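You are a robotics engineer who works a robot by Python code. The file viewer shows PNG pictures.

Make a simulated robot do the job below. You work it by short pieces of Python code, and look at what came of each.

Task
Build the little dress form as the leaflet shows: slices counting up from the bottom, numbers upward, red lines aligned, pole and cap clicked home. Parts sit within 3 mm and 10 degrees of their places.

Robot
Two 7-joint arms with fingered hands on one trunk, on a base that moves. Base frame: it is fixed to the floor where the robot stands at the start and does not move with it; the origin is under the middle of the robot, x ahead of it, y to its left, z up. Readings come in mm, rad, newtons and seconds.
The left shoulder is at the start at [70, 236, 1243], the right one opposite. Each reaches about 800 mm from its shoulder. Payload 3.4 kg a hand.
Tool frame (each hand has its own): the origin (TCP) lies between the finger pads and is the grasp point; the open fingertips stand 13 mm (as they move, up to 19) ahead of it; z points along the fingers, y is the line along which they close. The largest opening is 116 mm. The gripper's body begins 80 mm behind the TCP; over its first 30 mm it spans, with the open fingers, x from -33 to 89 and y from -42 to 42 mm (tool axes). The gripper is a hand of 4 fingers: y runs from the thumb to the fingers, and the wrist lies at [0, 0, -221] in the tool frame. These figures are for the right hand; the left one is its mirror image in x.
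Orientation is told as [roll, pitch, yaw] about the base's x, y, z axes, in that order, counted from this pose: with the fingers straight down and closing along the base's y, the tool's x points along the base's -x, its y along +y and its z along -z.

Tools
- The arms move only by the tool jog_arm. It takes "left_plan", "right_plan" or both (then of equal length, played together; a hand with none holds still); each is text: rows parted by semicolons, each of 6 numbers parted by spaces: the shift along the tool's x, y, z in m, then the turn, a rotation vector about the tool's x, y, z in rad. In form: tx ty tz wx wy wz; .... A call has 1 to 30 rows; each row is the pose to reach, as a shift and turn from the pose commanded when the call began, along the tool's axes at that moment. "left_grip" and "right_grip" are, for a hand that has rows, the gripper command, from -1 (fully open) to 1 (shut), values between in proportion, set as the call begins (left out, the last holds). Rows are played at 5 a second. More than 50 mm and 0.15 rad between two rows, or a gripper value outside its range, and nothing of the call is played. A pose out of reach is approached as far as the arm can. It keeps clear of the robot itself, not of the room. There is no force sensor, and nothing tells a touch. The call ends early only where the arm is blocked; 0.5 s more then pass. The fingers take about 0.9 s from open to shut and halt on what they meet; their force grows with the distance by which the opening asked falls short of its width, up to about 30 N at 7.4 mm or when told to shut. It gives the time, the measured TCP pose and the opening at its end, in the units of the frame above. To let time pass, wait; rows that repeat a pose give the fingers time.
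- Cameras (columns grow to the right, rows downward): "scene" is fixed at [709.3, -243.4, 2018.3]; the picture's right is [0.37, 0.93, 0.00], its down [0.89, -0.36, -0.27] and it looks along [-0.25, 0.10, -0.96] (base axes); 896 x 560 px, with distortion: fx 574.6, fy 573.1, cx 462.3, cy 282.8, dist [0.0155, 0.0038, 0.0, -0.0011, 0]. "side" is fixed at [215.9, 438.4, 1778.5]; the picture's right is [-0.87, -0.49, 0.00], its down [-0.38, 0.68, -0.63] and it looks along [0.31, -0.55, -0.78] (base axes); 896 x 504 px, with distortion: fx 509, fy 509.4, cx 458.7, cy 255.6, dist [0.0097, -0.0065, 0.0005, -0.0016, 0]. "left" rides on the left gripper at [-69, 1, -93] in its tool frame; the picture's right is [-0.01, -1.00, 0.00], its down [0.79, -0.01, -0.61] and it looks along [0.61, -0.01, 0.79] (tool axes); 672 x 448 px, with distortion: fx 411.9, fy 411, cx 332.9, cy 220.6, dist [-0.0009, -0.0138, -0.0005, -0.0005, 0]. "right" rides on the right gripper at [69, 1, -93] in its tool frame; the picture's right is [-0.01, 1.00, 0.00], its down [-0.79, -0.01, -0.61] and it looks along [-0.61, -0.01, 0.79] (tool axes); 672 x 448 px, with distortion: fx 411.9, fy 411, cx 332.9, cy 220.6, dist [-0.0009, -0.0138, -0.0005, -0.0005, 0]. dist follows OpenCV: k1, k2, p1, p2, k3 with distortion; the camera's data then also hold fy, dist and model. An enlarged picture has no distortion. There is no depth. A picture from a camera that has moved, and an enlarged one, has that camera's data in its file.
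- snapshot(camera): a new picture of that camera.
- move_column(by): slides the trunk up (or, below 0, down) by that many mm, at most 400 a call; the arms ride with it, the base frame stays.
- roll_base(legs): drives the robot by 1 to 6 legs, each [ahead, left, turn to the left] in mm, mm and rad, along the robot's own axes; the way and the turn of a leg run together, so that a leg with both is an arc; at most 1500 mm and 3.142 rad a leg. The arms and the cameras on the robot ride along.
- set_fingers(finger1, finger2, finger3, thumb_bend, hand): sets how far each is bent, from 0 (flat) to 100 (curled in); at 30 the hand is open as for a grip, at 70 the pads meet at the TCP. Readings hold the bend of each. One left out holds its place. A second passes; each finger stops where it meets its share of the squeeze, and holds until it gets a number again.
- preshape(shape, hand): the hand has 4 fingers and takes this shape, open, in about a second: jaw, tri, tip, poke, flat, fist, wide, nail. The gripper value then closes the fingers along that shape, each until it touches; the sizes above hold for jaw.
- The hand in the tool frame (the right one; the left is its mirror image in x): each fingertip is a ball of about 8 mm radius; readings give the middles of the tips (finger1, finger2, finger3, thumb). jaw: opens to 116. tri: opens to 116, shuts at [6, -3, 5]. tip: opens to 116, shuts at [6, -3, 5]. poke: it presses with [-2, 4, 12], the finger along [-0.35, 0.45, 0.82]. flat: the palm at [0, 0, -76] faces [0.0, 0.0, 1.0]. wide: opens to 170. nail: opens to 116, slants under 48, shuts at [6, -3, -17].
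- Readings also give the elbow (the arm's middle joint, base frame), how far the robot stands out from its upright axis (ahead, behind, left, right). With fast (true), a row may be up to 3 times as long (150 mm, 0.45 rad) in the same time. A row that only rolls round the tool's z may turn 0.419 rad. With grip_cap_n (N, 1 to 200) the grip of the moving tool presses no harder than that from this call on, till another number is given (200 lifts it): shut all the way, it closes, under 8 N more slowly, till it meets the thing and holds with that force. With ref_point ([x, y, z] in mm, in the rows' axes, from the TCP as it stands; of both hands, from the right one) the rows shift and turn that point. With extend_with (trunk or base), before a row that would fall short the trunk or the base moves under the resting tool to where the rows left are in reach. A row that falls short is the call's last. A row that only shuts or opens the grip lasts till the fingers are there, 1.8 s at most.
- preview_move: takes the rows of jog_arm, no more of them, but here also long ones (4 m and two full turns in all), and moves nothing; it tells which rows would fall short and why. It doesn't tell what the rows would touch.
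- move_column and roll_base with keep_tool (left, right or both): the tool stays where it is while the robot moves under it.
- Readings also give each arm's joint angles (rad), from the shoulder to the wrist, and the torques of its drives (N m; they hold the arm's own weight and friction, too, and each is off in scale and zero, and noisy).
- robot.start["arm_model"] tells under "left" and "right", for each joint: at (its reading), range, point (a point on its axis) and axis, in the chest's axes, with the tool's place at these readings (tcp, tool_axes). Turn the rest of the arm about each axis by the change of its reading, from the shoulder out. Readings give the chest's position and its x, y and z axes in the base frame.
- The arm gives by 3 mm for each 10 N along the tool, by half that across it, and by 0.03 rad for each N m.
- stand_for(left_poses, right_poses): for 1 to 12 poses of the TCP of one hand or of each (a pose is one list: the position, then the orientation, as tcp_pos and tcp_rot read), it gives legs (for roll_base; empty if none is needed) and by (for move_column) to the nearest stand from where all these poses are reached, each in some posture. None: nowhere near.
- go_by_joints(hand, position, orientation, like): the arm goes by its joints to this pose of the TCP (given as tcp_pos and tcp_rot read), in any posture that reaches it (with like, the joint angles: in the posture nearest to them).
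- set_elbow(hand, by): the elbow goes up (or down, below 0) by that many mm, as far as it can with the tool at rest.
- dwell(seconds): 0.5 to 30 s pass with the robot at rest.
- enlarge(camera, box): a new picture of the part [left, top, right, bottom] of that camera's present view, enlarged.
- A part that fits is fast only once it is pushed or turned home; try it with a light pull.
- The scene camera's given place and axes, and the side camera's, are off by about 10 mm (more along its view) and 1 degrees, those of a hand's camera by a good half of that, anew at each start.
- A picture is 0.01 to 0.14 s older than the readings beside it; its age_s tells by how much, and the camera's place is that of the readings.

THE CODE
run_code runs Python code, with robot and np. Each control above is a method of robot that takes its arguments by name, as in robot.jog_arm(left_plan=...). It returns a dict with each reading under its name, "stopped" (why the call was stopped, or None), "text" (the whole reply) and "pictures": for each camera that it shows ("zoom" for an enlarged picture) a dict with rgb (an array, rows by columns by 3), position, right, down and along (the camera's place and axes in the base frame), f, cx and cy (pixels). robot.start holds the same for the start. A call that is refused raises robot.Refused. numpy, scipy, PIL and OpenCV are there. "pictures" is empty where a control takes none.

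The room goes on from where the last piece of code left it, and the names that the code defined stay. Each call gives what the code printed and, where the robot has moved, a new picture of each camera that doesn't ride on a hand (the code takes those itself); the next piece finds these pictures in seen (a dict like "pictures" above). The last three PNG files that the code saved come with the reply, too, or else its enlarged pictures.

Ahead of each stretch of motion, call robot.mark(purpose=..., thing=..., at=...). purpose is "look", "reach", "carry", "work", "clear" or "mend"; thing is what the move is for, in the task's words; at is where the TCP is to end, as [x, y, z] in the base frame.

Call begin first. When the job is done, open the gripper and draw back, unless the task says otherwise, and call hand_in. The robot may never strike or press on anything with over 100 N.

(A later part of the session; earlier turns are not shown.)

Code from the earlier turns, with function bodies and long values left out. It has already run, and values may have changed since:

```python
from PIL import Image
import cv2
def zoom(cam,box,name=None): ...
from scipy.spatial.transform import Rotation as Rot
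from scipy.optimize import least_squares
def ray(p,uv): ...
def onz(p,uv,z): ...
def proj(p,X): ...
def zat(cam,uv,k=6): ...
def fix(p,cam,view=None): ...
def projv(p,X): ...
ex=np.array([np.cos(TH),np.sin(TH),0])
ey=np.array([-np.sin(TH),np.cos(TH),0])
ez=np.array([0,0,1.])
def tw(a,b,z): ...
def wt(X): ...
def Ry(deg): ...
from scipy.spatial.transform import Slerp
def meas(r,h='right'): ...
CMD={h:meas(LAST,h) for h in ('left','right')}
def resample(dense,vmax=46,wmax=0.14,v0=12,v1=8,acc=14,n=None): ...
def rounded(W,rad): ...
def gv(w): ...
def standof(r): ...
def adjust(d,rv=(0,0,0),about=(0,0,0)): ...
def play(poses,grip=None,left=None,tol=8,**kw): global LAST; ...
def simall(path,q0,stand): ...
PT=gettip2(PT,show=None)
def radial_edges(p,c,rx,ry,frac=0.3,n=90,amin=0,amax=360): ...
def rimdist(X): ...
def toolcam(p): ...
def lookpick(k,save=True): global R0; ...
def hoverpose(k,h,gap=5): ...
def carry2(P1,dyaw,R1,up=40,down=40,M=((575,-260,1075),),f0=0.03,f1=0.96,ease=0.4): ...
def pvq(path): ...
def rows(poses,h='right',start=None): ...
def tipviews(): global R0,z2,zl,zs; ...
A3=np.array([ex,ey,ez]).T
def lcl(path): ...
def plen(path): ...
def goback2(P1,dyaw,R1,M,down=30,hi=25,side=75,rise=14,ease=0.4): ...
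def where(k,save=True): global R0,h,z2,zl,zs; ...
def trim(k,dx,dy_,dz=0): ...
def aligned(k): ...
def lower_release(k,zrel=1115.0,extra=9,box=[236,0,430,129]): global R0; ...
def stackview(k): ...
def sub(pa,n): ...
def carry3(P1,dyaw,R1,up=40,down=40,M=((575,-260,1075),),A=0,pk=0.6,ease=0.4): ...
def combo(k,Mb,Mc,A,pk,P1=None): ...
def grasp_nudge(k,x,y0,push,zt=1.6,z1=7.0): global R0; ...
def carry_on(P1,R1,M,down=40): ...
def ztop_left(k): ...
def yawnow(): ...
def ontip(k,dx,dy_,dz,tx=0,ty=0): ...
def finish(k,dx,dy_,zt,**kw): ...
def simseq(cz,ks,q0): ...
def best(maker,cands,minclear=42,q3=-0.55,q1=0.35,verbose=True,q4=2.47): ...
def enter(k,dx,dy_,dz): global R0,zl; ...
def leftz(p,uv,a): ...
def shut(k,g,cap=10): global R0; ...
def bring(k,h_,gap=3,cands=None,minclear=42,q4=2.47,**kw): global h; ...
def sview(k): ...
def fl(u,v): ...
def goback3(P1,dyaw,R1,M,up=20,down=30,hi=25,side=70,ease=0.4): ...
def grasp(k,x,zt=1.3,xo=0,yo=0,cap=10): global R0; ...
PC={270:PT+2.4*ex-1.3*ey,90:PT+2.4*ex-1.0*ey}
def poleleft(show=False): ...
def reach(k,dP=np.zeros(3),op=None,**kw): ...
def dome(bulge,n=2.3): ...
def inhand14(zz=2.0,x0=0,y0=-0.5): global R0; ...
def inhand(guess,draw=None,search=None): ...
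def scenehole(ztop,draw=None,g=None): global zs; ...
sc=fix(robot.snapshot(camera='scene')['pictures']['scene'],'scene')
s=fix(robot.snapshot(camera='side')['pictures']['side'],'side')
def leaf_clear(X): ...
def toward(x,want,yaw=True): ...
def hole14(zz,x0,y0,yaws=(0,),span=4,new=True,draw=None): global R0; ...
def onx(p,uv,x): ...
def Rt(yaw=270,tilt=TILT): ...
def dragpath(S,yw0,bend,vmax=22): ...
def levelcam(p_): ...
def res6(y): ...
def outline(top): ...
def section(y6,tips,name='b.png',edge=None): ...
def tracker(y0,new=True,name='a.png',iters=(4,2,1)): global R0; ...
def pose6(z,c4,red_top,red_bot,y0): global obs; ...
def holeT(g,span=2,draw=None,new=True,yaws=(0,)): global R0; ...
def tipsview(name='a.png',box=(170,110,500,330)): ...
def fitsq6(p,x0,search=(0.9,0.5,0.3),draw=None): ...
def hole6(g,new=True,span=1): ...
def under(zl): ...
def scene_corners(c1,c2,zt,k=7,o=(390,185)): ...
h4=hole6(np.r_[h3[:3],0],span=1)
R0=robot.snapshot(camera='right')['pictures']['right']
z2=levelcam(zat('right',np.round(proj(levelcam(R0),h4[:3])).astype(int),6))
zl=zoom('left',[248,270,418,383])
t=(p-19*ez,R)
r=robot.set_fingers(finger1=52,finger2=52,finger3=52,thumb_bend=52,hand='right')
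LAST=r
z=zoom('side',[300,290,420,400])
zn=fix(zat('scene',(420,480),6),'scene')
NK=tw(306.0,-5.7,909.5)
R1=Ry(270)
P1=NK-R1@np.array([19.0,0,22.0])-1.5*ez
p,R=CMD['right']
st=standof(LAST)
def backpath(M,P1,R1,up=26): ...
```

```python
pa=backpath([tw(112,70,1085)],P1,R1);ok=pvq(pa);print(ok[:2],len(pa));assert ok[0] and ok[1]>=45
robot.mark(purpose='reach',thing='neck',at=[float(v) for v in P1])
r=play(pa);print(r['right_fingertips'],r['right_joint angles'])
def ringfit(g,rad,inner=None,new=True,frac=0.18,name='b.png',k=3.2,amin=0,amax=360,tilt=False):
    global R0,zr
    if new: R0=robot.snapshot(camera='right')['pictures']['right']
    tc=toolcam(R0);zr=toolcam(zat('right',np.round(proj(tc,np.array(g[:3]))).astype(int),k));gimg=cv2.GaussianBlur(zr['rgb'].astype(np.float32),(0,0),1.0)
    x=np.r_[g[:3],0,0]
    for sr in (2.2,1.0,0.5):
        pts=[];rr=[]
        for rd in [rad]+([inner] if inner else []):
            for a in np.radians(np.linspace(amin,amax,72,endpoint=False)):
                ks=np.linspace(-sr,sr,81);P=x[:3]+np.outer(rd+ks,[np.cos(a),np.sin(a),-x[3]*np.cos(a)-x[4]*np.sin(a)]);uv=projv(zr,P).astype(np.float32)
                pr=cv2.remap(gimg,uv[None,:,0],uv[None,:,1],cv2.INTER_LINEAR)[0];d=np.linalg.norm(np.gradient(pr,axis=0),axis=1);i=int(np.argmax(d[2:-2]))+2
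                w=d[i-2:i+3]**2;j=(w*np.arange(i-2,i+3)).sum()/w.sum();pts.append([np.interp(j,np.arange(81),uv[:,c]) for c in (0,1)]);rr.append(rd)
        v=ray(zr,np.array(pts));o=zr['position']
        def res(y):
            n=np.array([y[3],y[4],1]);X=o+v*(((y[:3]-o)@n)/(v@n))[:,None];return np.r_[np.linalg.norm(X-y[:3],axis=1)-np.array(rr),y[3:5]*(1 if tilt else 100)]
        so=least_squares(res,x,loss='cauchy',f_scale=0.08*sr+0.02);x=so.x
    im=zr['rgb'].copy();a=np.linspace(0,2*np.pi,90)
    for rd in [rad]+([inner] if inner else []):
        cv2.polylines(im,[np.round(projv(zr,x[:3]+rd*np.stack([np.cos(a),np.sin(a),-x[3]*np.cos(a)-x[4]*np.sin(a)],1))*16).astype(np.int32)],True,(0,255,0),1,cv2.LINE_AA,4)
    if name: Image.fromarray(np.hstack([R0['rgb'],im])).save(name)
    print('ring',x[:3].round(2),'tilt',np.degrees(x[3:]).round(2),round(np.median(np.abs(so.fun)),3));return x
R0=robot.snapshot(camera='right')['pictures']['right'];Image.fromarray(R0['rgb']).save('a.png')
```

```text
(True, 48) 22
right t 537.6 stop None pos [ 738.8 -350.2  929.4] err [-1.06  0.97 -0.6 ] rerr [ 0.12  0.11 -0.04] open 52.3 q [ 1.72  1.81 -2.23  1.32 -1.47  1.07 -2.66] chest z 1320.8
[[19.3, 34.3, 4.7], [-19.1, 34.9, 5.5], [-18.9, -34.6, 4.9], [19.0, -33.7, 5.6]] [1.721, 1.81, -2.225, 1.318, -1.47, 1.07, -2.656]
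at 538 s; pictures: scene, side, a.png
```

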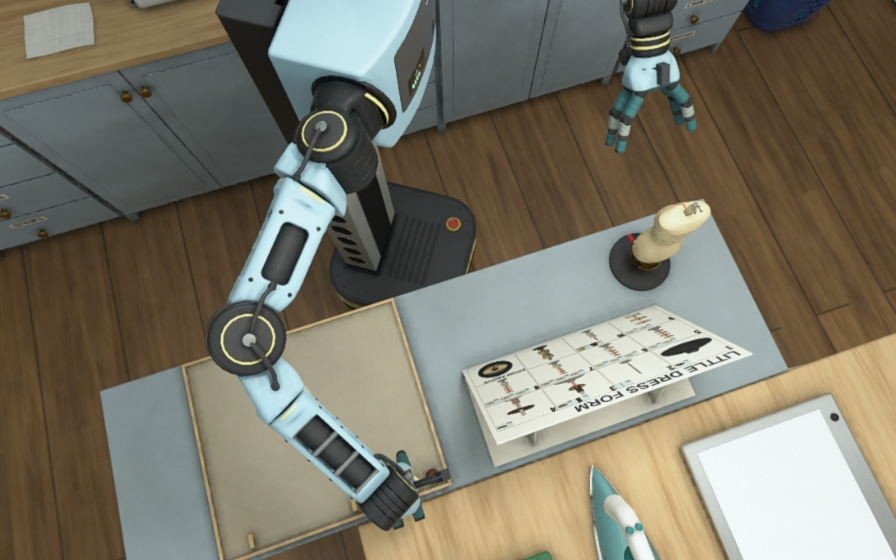

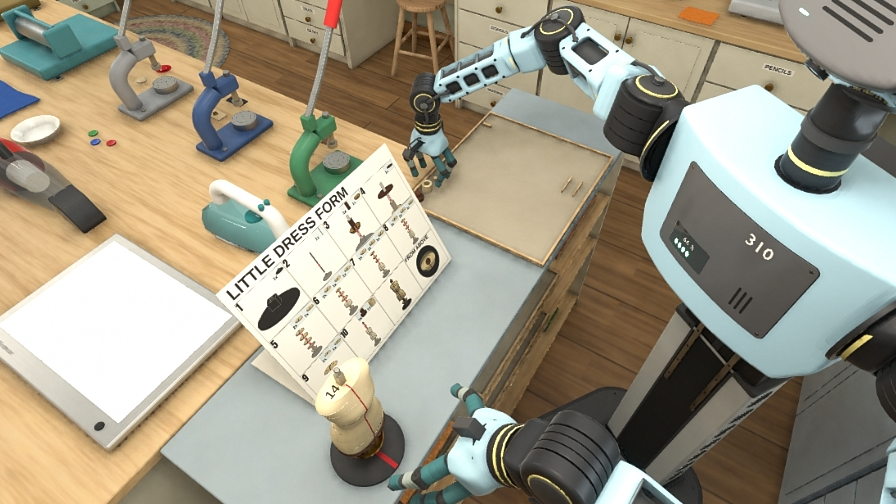

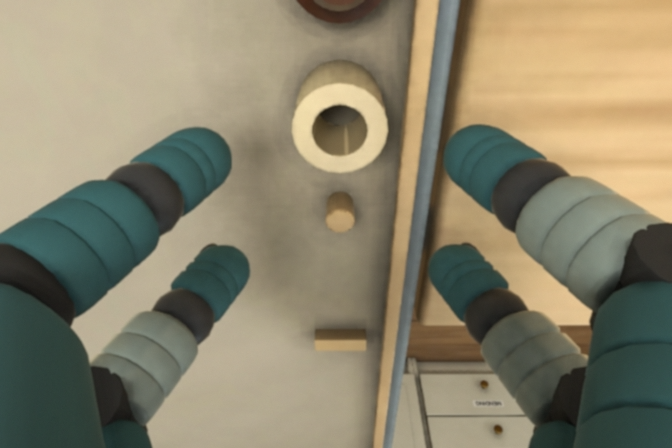

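```python
g=onz(toolcam(R0),(340,128),22);print(g)
xn=ringfit(g,13.0,7.5,new=False,tilt=True)
xn=ringfit(xn,13.0,7.5,new=False)
tc=toolcam(R0);print('rim',onz(tc,(405,160),xn[2]+15.3),onz(tc,(425,160),xn[2]+15.3),'peg',onz(tc,(341,218),xn[2]+9.1))
```

```text
[18.99  0.6  22.  ]
ring [18.61  0.48 20.73] tilt [-0.04 -0.02] 0.04
ring [18.63  0.48 20.68] tilt [0.   0.01] 0.042
rim [ 1.42 21.78 35.98] [ 1.37 28.27 35.98] peg [-17.41   0.92  29.78]
at 538 s; pictures: b.png
```

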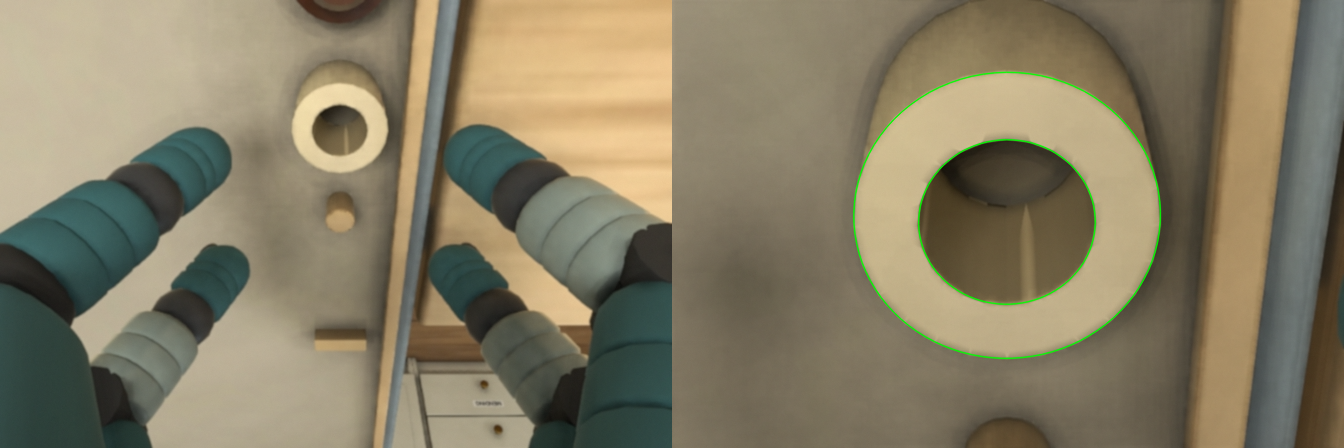

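```python
p,R=CMD['right'];t=(p+R@(xn[:3]-np.array([19.0,0.0,0.6])),R)
robot.mark(purpose='reach',thing='neck',at=[float(v) for v in t[0]])
r=play([(t[0]+k*ez,R) for k in (18.5,15,10,5,1.5,0)],grip=gv(34),grip_cap_n=7);print(r['right_fingertips'])
xn=ringfit([19,0,0.6],13.0,7.5)
```

```text
right t 539.1 stop None pos [ 739.6 -349.8  911.3] err [-0.72  1.76  1.38] rerr [ 0.12  0.17 -0.16] open 34.0 q [ 1.5   1.73 -2.16  1.27 -1.33  0.95 -2.69] chest z 1320.8
[[18.7, 24.6, 4.3], [-18.9, 24.6, 4.8], [-18.9, -24.6, 4.9], [18.5, -24.9, 4.5]]
ring [18.79  0.15  1.92] tilt [-0.  0.] 0.039
at 539 s; pictures: scene, side, b.png
```

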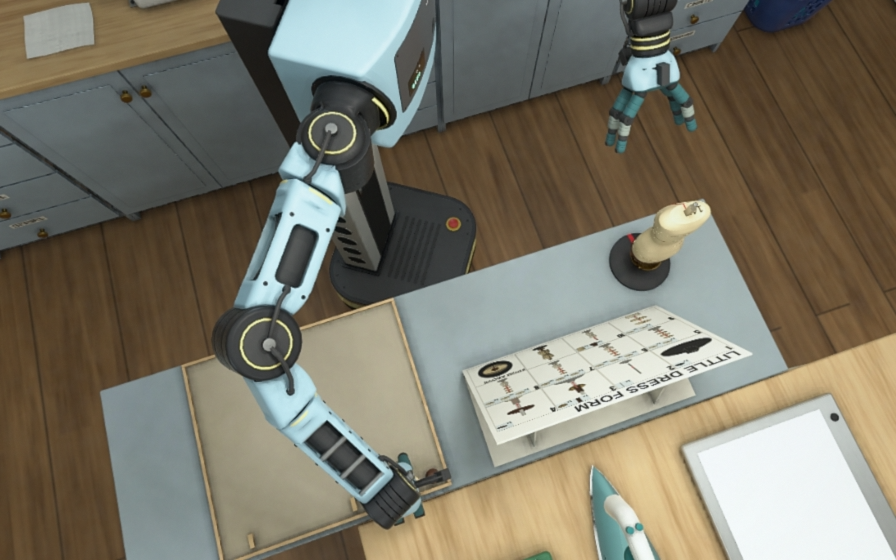

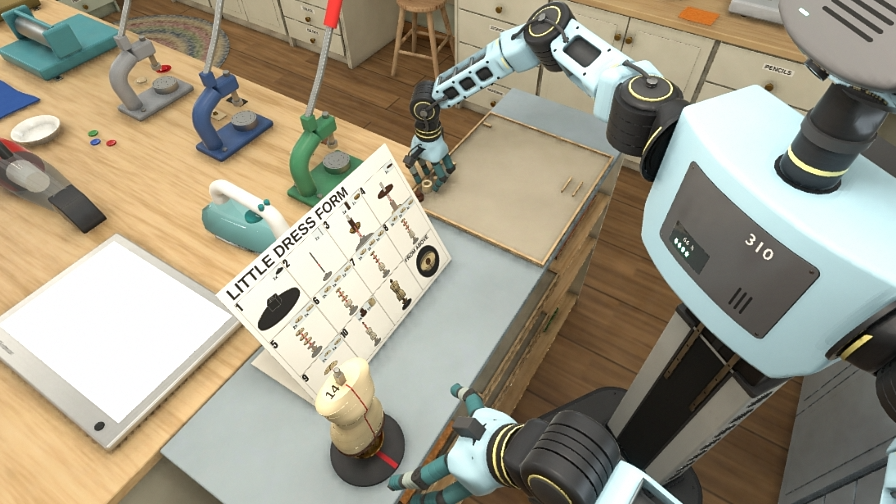

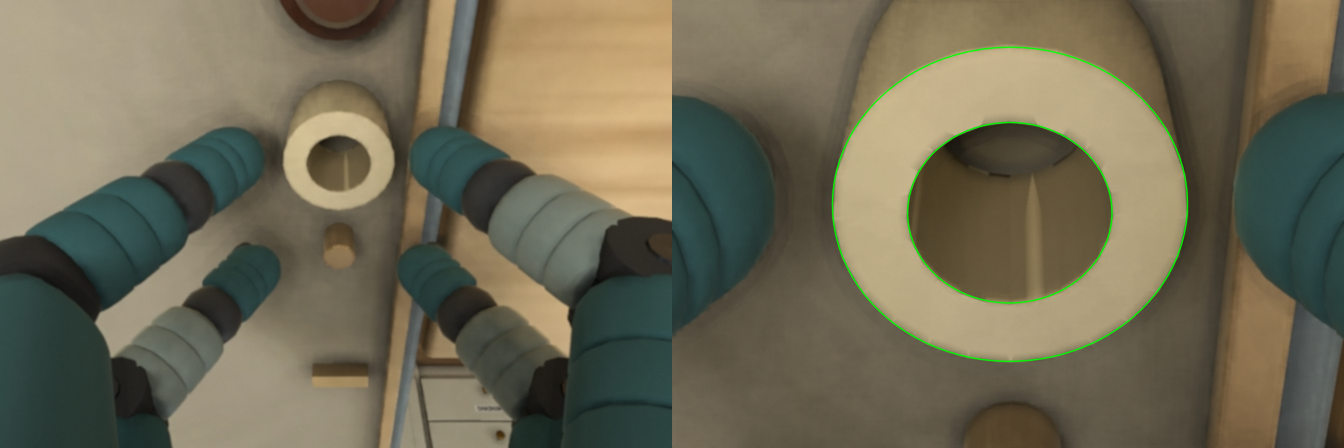

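```python
p,R=CMD['right'];t=(p-2.0*ez,R)
robot.mark(purpose='reach',thing='neck',at=[float(v) for v in t[0]])
r=play([t])
r=play([t],grip=1,grip_cap_n=7);print(r['right_fingertips'],r['right_opening'])
xn=ringfit([18.8,0.1,0],13.0,7.5,tilt=True)
```

```text
right t 539.6 stop None pos [ 739.6 -350.5  908. ] err [-0.72  1.06  0.08] rerr [ 0.12  0.11 -0.04] open 34.0 q [ 1.49  1.72 -2.17  1.26 -1.32  0.94 -2.69] chest z 1320.8
right t 540.9 stop None pos [ 739.4 -350.6  908.3] err [-0.92  0.96  0.38] rerr [ 0.12  0.11 -0.04] open 17.2 q [ 1.49  1.72 -2.17  1.26 -1.32  0.94 -2.69] chest z 1320.8
[[19.1, 21.9, 5.1], [-19.2, 10.8, 6.6], [-19.2, -10.2, 5.9], [19.2, -19.3, 4.0]] 17.2
ring [18.76  1.71 -1.31] tilt [-0.03 -2.06] 0.046
at 541 s; pictures: scene, side, b.png
```

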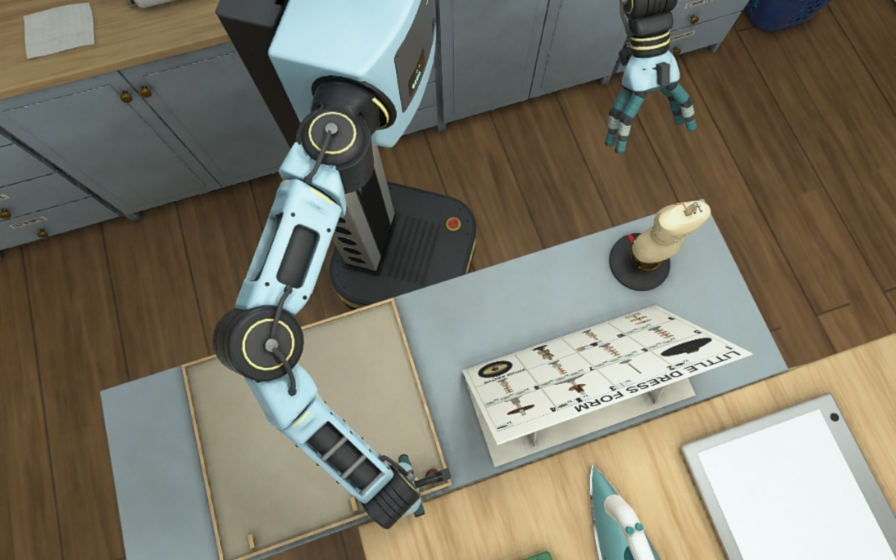

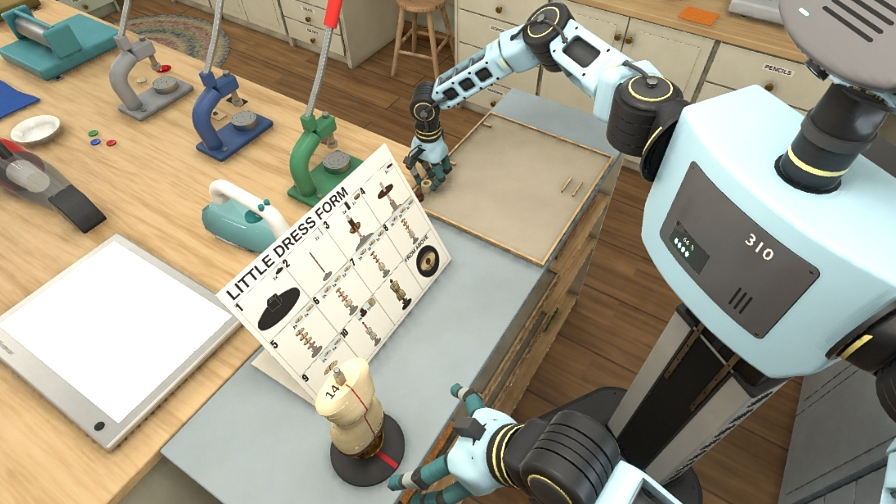

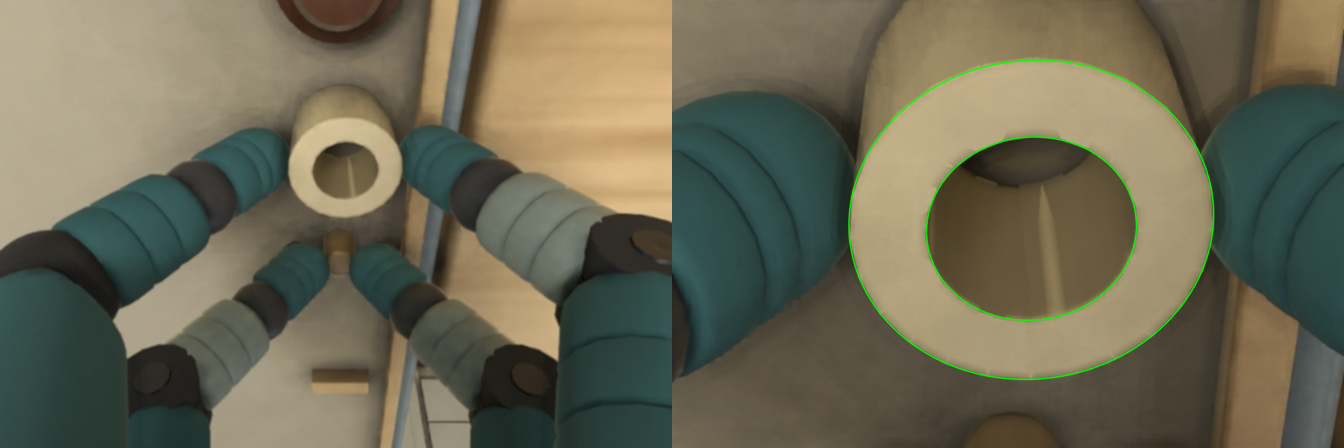

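```python
NH=21.5
def ringpose(xn,gap,H=NH):
    n=np.array([xn[3],xn[4],1.]);n/=np.linalg.norm(n);ax=np.cross([0,0,1.],n);Rs=Rot.from_rotvec(ax).as_matrix()
    R1=Ry(270)@Rs.T;return PC[270]+(gap+H-1.5)*ez-R1@xn[:3],R1
def outpath(M,P1,R1,up=30,vmax=44):
    p,R=CMD['right'];P,s_=rounded([p,p+up*ez]+list(M)+[P1+22*ez-60*ey,P1+16*ez,P1],[16]+[160]*len(M)+[60,12]);sl=Slerp([0,1],Rot.from_matrix(np.array([R,R1])))
    u=np.clip((s_-40)/300,0,1);u=3*u*u-2*u**3
    return resample([(a,sl(k).as_matrix()) for a,k in zip(P,u)],vmax=vmax,wmax=0.145,v0=6,v1=1.5,acc=8)
P1,R1=ringpose(xn,6);print(wt(P1))
for M in ([tw(112,70,1090)],[tw(105,60,1100)],[tw(125,40,1100)]):
    pa=outpath(M,P1,R1);Q,E=simall(pa,LAST['right_joint angles'],st);print(len(pa),round(plen(pa)),round(lcl(pa)),Q.min(0).round(2),Q.max(0).round(2),Q[-1].round(2),E.max().round(2))
pa=outpath([tw(112,55,1095)],P1,R1);ok=pvq(pa);print(ok[:2]);assert ok[0] and ok[1]>=44
robot.mark(purpose='carry',thing='neck',at=[float(v) for v in P1])
r=play(pa);print(r['right_fingertips'],r['right_opening'])
xn=ringfit(xn,13.0,7.5,tilt=True)
zl=zoom('left',[248,270,418,383]);zs=fix(zat('scene',proj(sc,PT+[0,0,10]),6),'scene')
Image.fromarray(zl['rgb'][::-1,::-1]).save('a.png');Image.fromarray(zs['rgb']).save('c.png')
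```

```text
[  36.65  555.45 1202.73]
23 795 46 [ 1.46  0.28 -2.16  0.95 -1.66  0.96 -2.71] [ 1.74  2.17 -1.41  2.39 -1.32  1.82 -1.24] [ 1.72  0.28 -1.47  0.96 -1.57  1.77 -1.46] 0.01
24 805 49 [ 1.45  0.27 -2.16  0.95 -1.65  0.95 -2.71] [ 1.73  2.22 -1.37  2.42 -1.32  1.84 -1.24] [ 1.71  0.28 -1.45  0.96 -1.59  1.78 -1.46] 0.01
24 807 55 [ 1.45  0.27 -2.16  0.95 -1.63  0.95 -2.71] [ 1.73  2.23 -1.35  2.39 -1.32  1.85 -1.25] [ 1.7   0.28 -1.44  0.96 -1.6   1.78 -1.46] 0.01
(True, 50)
right t 547.0 stop None pos [ 494.1  240.3 1203.9] err [-3.65 -0.58  1.17] rerr [ 0.09 -0.06 -0.04] open 16.3 q [ 1.72  0.29 -1.47  1.   -1.57  1.77 -1.44] chest z 1321.5
[[18.5, 18.8, 4.1], [-19.0, 7.2, 3.3], [-18.9, -6.9, 2.6], [18.8, -18.6, 5.4]] 16.3
ring [19.39  0.26 -0.91] tilt [-0.47  0.81] 0.04
at 547 s; pictures: scene, side, b.png, a.png, c.png
```

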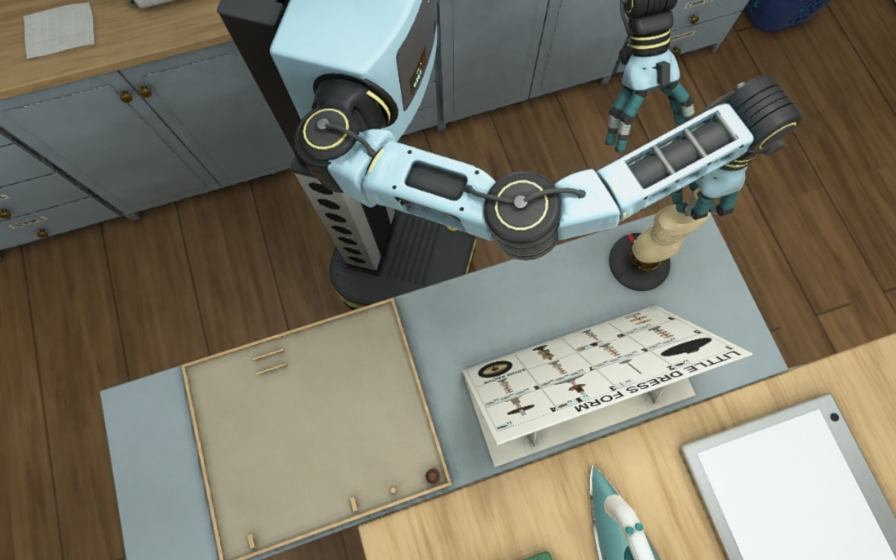

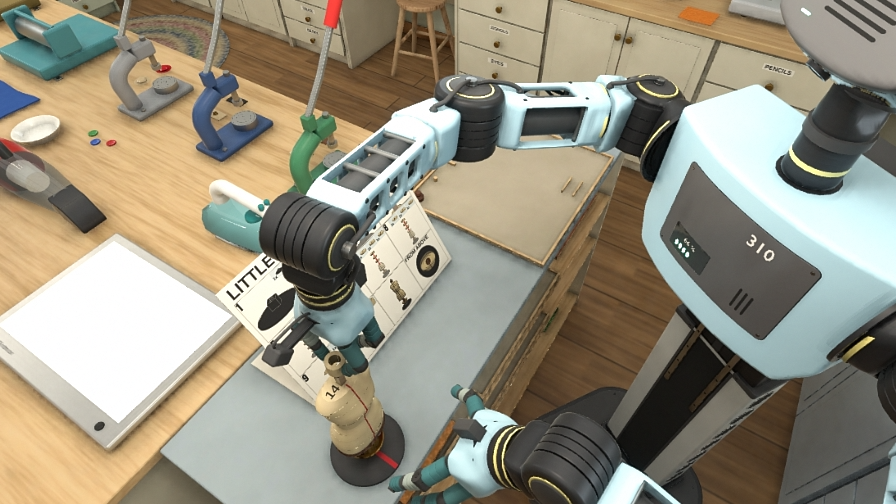

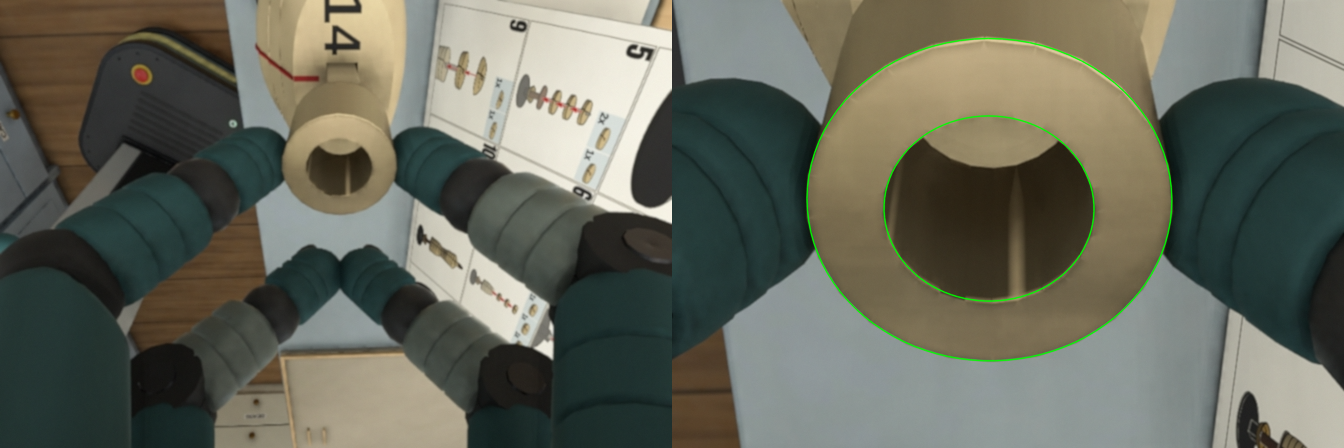

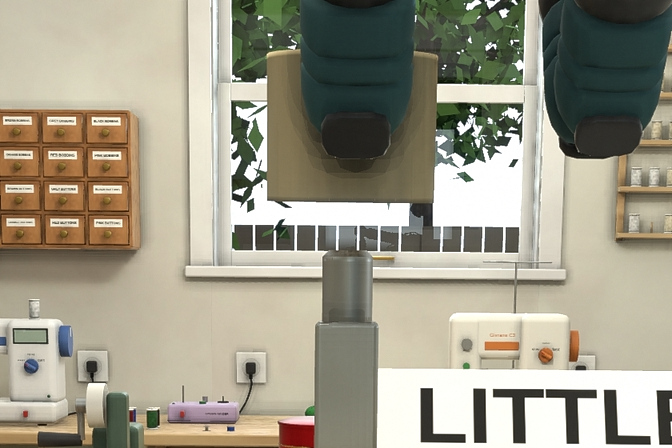

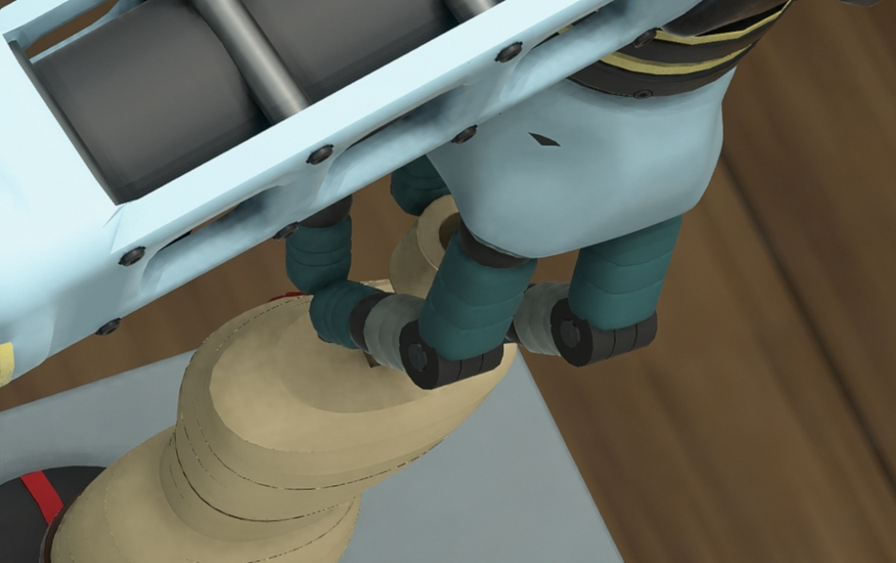

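```python
zd=fix(zat('side',proj(s,PT+[0,0,20]),6),'side')
def circ_world(z,c,rad,zt,fr=0.2):
    uv=proj(z,np.r_[c[:2],zt]);rx=np.linalg.norm(proj(z,np.r_[c[:2],zt]+rad*z['right'])-uv);dn=np.cross(ez,z['right']);ry=np.linalg.norm(proj(z,np.r_[c[:2],zt]+rad*dn)-uv)
    W=onz(z,radial_edges(z,uv,rx,ry,frac=fr,n=72),zt)[:,:2];so=least_squares(lambda y:np.linalg.norm(W-y,axis=1)-rad,c[:2],loss='cauchy',f_scale=0.1);return np.r_[so.x,zt],np.median(np.abs(so.fun))
c=PT-2.5*ex
for it in range(3): c,e=circ_world(zd,c,7.5,1208.1,0.3)
print('side: ring top',(c-PT)@A3,e)
im=zd['rgb'].copy();a=np.linspace(0,2*np.pi,60)
for rd in (7.5,13): cv2.polylines(im,[np.round(proj(zd,c+rd*np.stack([np.cos(a),np.sin(a),0*a],1))).astype(np.int32)],True,(0,255,0),1)
Image.fromarray(im).save('a.png')
zp=toolcam(zoom('right',[286,35,398,110]));Image.fromarray(zp['rgb']).save('b.png')
```

```text
side: ring top [-3.38 -0.15 29.99] 0.1449098014041157
at 547 s; pictures: a.png, b.png
```

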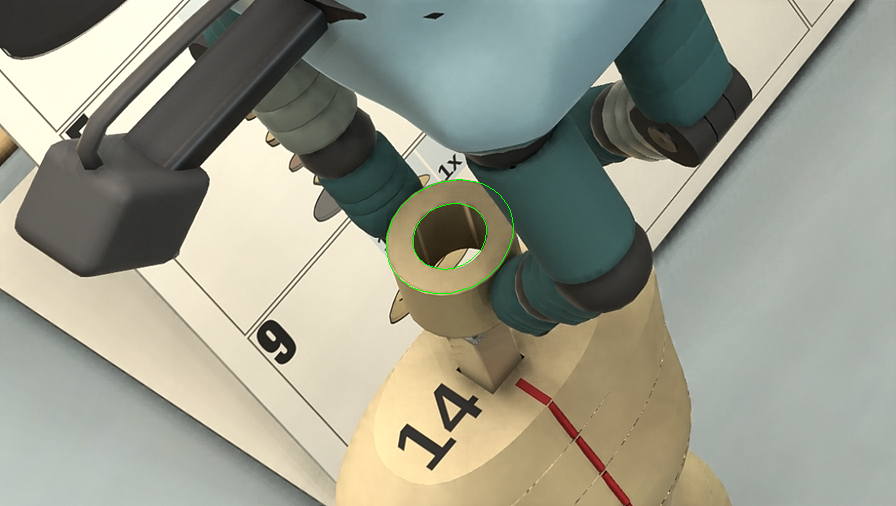

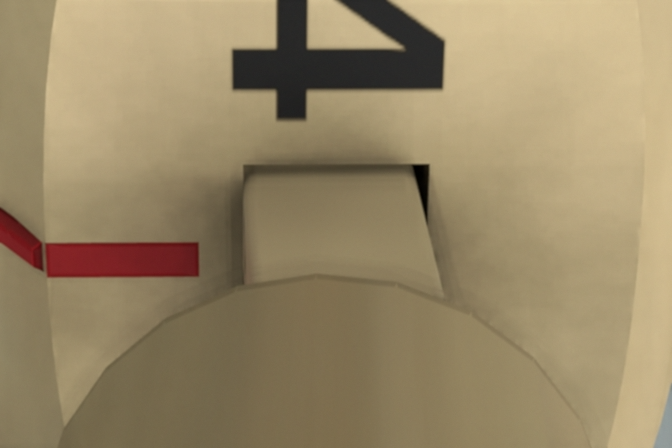

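```python
def worldcam(z,R):
    q=dict(z)
    for k in ('position','right','down','along'): q[k]=A3.T@R@z[k]
    return q
Rw=meas(LAST)[1]
for Rw in (meas(LAST)[1],CMD['right'][1]):
    top=A3.T@Rw@xn[:3];n=np.array([xn[3],xn[4],1.]);nw=A3.T@Rw@n
    pole=onz(worldcam(zp,Rw),(329.5,168),top[2]-(1208.1-1142.6))-[0,5,0]
    print('top-pole',(top-pole).round(2),'bottom-pole',(top+22*nw-pole).round(2),'axis',np.degrees(nw[:2]).round(2))
print('cmd frame top',(CMD['right'][0]+CMD['right'][1]@xn[:3]-PC[270])@A3)
```

```text
top-pole [-3.31  0.14 65.5 ] bottom-pole [-2.19 -0.   43.53] axis [ 2.93 -0.36]
top-pole [-3.24  0.23 65.5 ] bottom-pole [-2.14  0.06 43.53] axis [ 2.87 -0.45]
cmd frame top [-1.43  0.63 25.55]
at 547 s; pictures: none, as the robot has not moved
```

```python
def ringbot(xn): return xn[:3]+22*np.array([xn[3],xn[4],1.])
dz=15.5
t=adjust(1.5*ex+0.1*ey-dz*ez,rv=np.radians(2.9*ey+0.3*ex),about=ringbot(xn))
print(np.degrees((A3.T@t[1]@np.array([xn[3],xn[4],1.]))[:2]))
robot.mark(purpose='carry',thing='neck onto the pole',at=[float(v) for v in t[0]])
r=play([(t[0]+k*ez,t[1]) for k in (dz-1.5,dz*0.68,dz*0.38,dz*0.12,0)])
xn=ringfit(xn,13.0,7.5,tilt=True)
zl=zoom('left',[248,270,418,383]);zd=fix(zat('side',proj(s,PT+[0,0,20]),6),'side');zp=toolcam(zoom('right',[286,55,398,130]))
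Image.fromarray(np.hstack([zl['rgb'][::-1,::-1],zp['rgb']])).save('a.png');Image.fromarray(zd['rgb']).save('c.png')
```

```text
[-0.03 -0.15]
right t 548.4 stop None pos [ 499.2  240.7 1188.5] err [-1.11 -0.05  1.33] rerr [ 0.02 -0.04  0.14] open 16.3 q [ 1.69  0.31 -1.46  0.99 -1.55  1.75 -1.46] chest z 1321.5
ring [19.46  0.27 -1.01] tilt [-0.21  0.78] 0.045
at 548 s; pictures: scene, side, b.png, a.png, c.png
```

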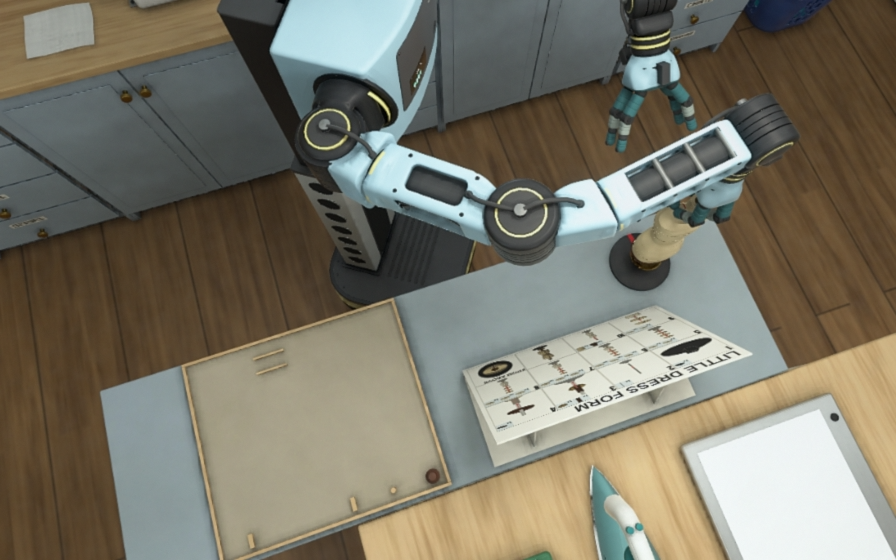

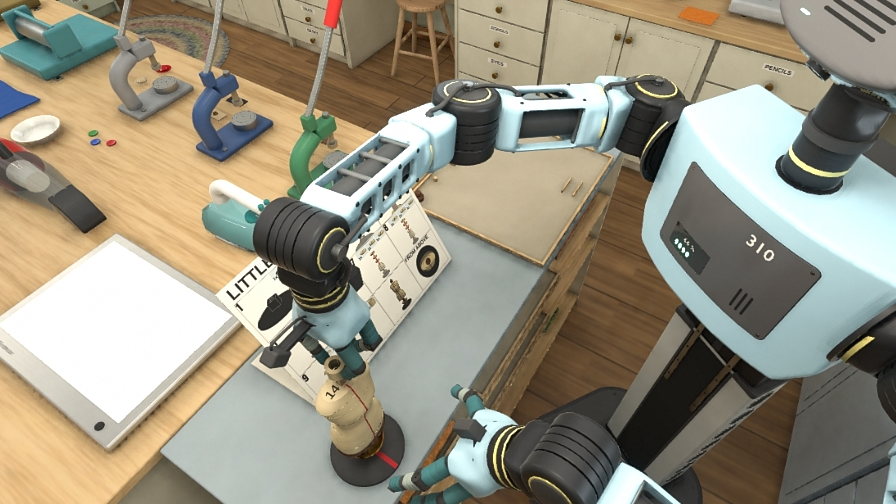

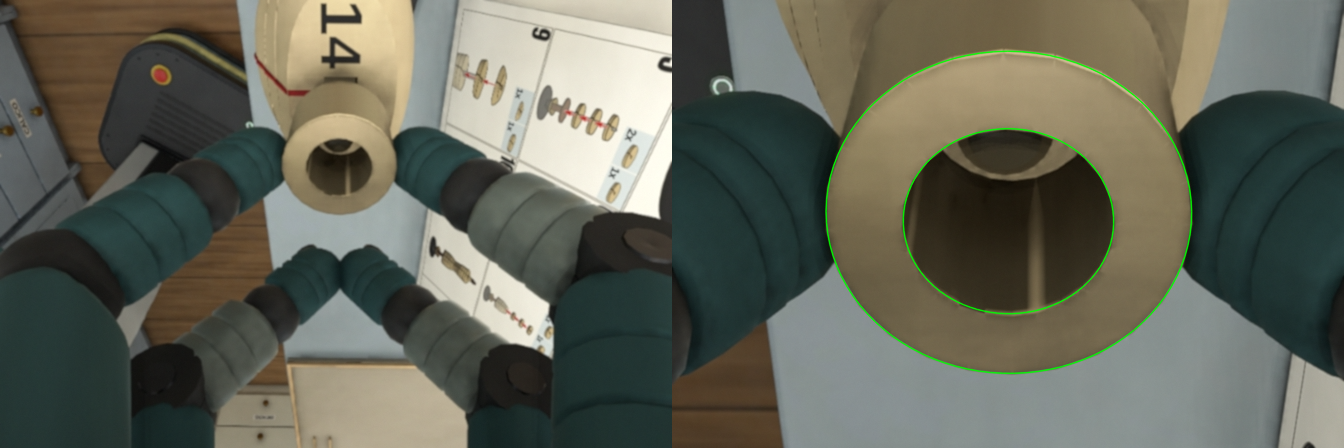

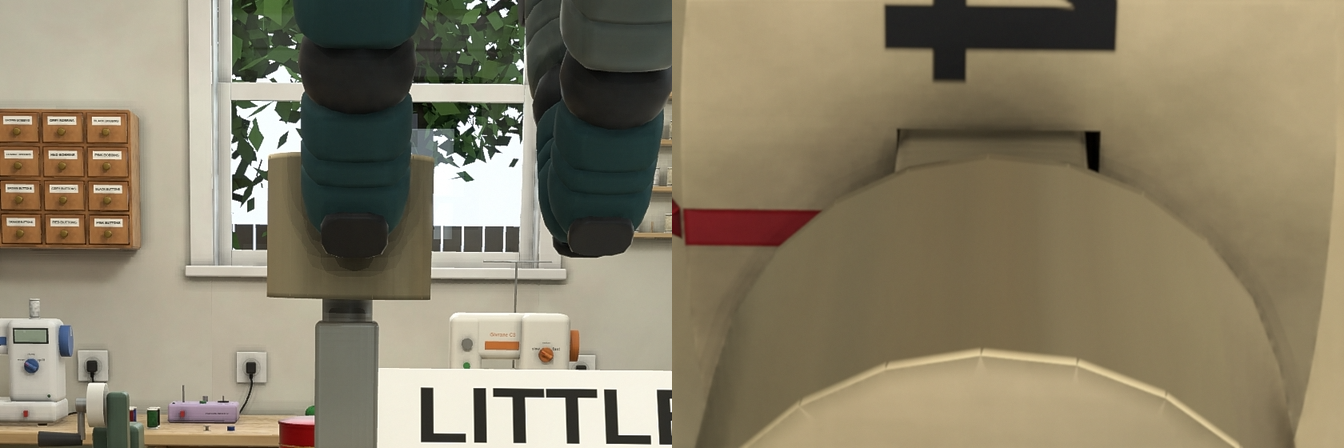

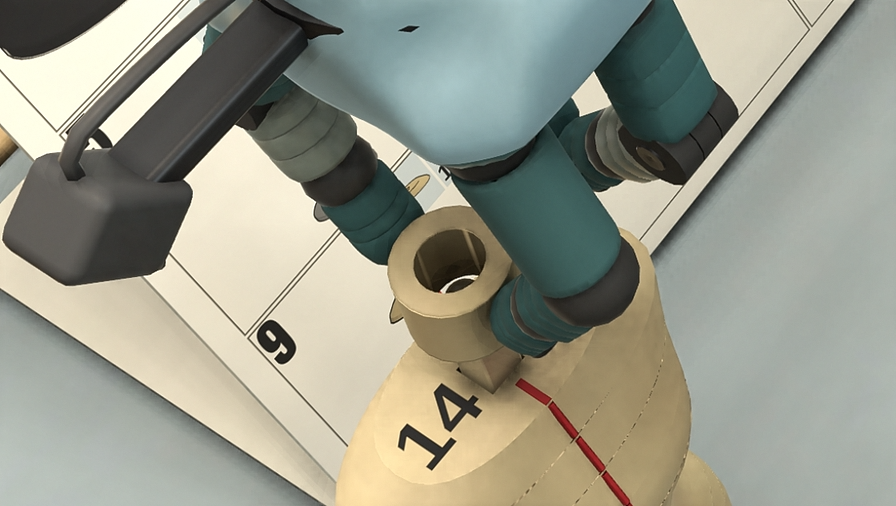

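```python
zt=1170.8+22
Rw=CMD['right'][1];top=A3.T@Rw@xn[:3];nw=A3.T@Rw@np.array([xn[3],xn[4],1.])
pole=onz(worldcam(zp,Rw),(321,131),top[2]-(zt-1142.6))-[0,5,0];print('top-pole',(top-pole).round(2),'bottom-pole',(top+22*nw-pole).round(2))
c=PT.copy()
for it in range(3): c,e=circ_world(zd,c,7.5,zt,0.3)
print('side: ring top',(c-PT)@A3,e)
print('tip in bore',(onz(zr,(1006-672,150),xn[2]+zt-1178.1+1.0)-xn[:3]).round(2))
```

```text
top-pole [ 0.42 -0.06 50.2 ] bottom-pole [ 0.39 -0.02 28.2 ]
side: ring top [ 0.48 -0.23 14.69] 0.06739293143803149
tip in bore [-1.9  -0.11 15.7 ]
at 548 s; pictures: none, as the robot has not moved
```

```python
t=adjust(-0.4*ex+0.2*ey-7*ez)
robot.mark(purpose='carry',thing='neck onto the pole',at=[float(v) for v in t[0]])
r=play([(t[0]+k*ez,t[1]) for k in (6.2,4.2,2,0)])
xn=ringfit(xn,13.0,7.5,tilt=True)
zl=zoom('left',[248,270,418,383]);Image.fromarray(zl['rgb'][::-1,::-1]).save('a.png')
```

```text
right t 549.6 stop None pos [ 498.6  240.3 1181.2] err [-1.32 -0.67  1.03] rerr [ 0.08  0.08 -0.03] open 16.3 q [ 1.67  0.31 -1.46  1.   -1.55  1.73 -1.46] chest z 1321.5
ring [19.45  0.28 -1.01] tilt [-0.18  0.7 ] 0.05
at 550 s; pictures: scene, side, b.png, a.png
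```

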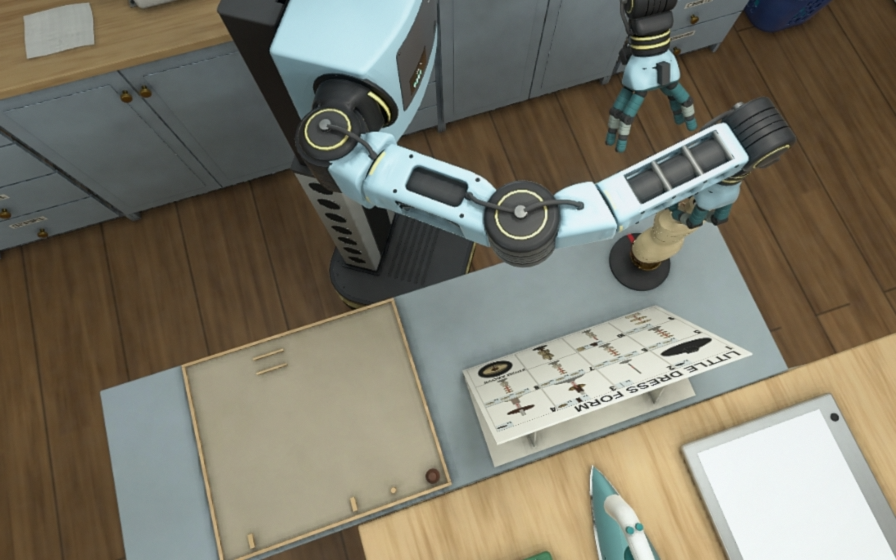

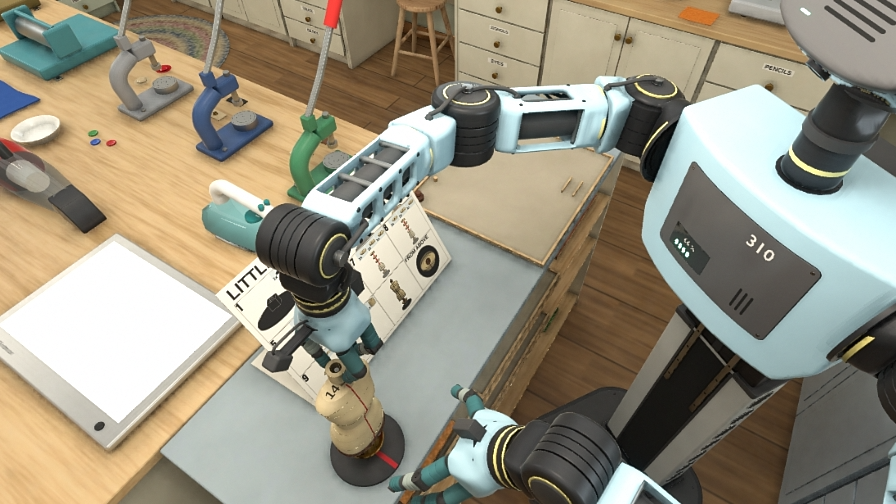

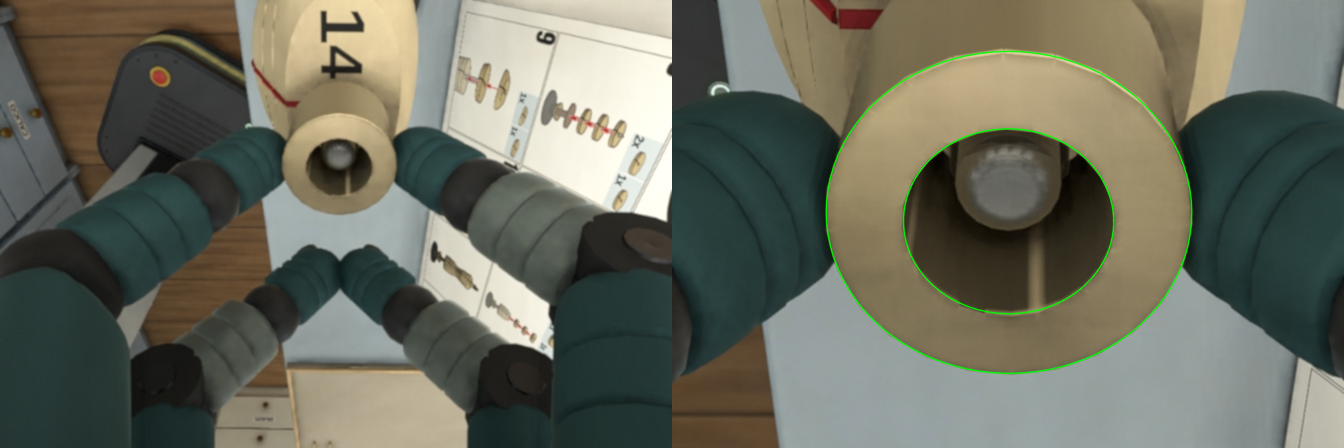

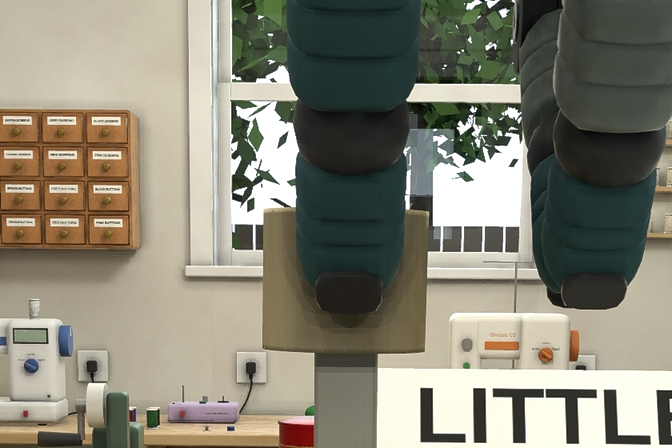

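```python
p,R=CMD['right'];t=(p-18.2*ez,R)
robot.mark(purpose='carry',thing='neck down the pole',at=[float(v) for v in t[0]])
r=play([(p-k*ez,R) for k in (2.5,7,12,16,18.2)])
robot.mark(purpose='clear',thing='neck',at=[float(v) for v in t[0]])
r=play([t],grip=gv(40));print(r['right_fingertips'])
stackview('14')
zc=fix(zat('side',(420,192),6),'side');zk=fix(zat('scene',(430,476),6),'scene')
Image.fromarray(np.hstack([cv2.resize(zc['rgb'][190:330,380:520],None,fx=4,fy=4,interpolation=cv2.INTER_CUBIC),cv2.resize(zk['rgb'][210:350,390:530],None,fx=4,fy=4,interpolation=cv2.INTER_CUBIC)])).save('b.png')
```

```text
right t 551.0 stop None pos [ 499.1  241.4 1162.9] err [-0.82  0.43  0.93] rerr [ 0.07 -0.1   0.08] open 16.0 q [ 1.64  0.32 -1.47  1.01 -1.57  1.7  -1.46] chest z 1321.5
right t 552.2 stop None pos [ 500.5  242.7 1162.6] err [0.58 1.73 0.63] rerr [ 0.07 -0.04  0.02] open 39.1 q [ 1.65  0.32 -1.47  1.   -1.57  1.7  -1.46] chest z 1321.5
[[19.1, 28.5, 5.1], [-19.5, 28.1, 4.3], [-18.5, -27.3, 5.9], [18.6, -27.1, 4.9]]
at 552 s; pictures: scene, side, a.png, b.png
```

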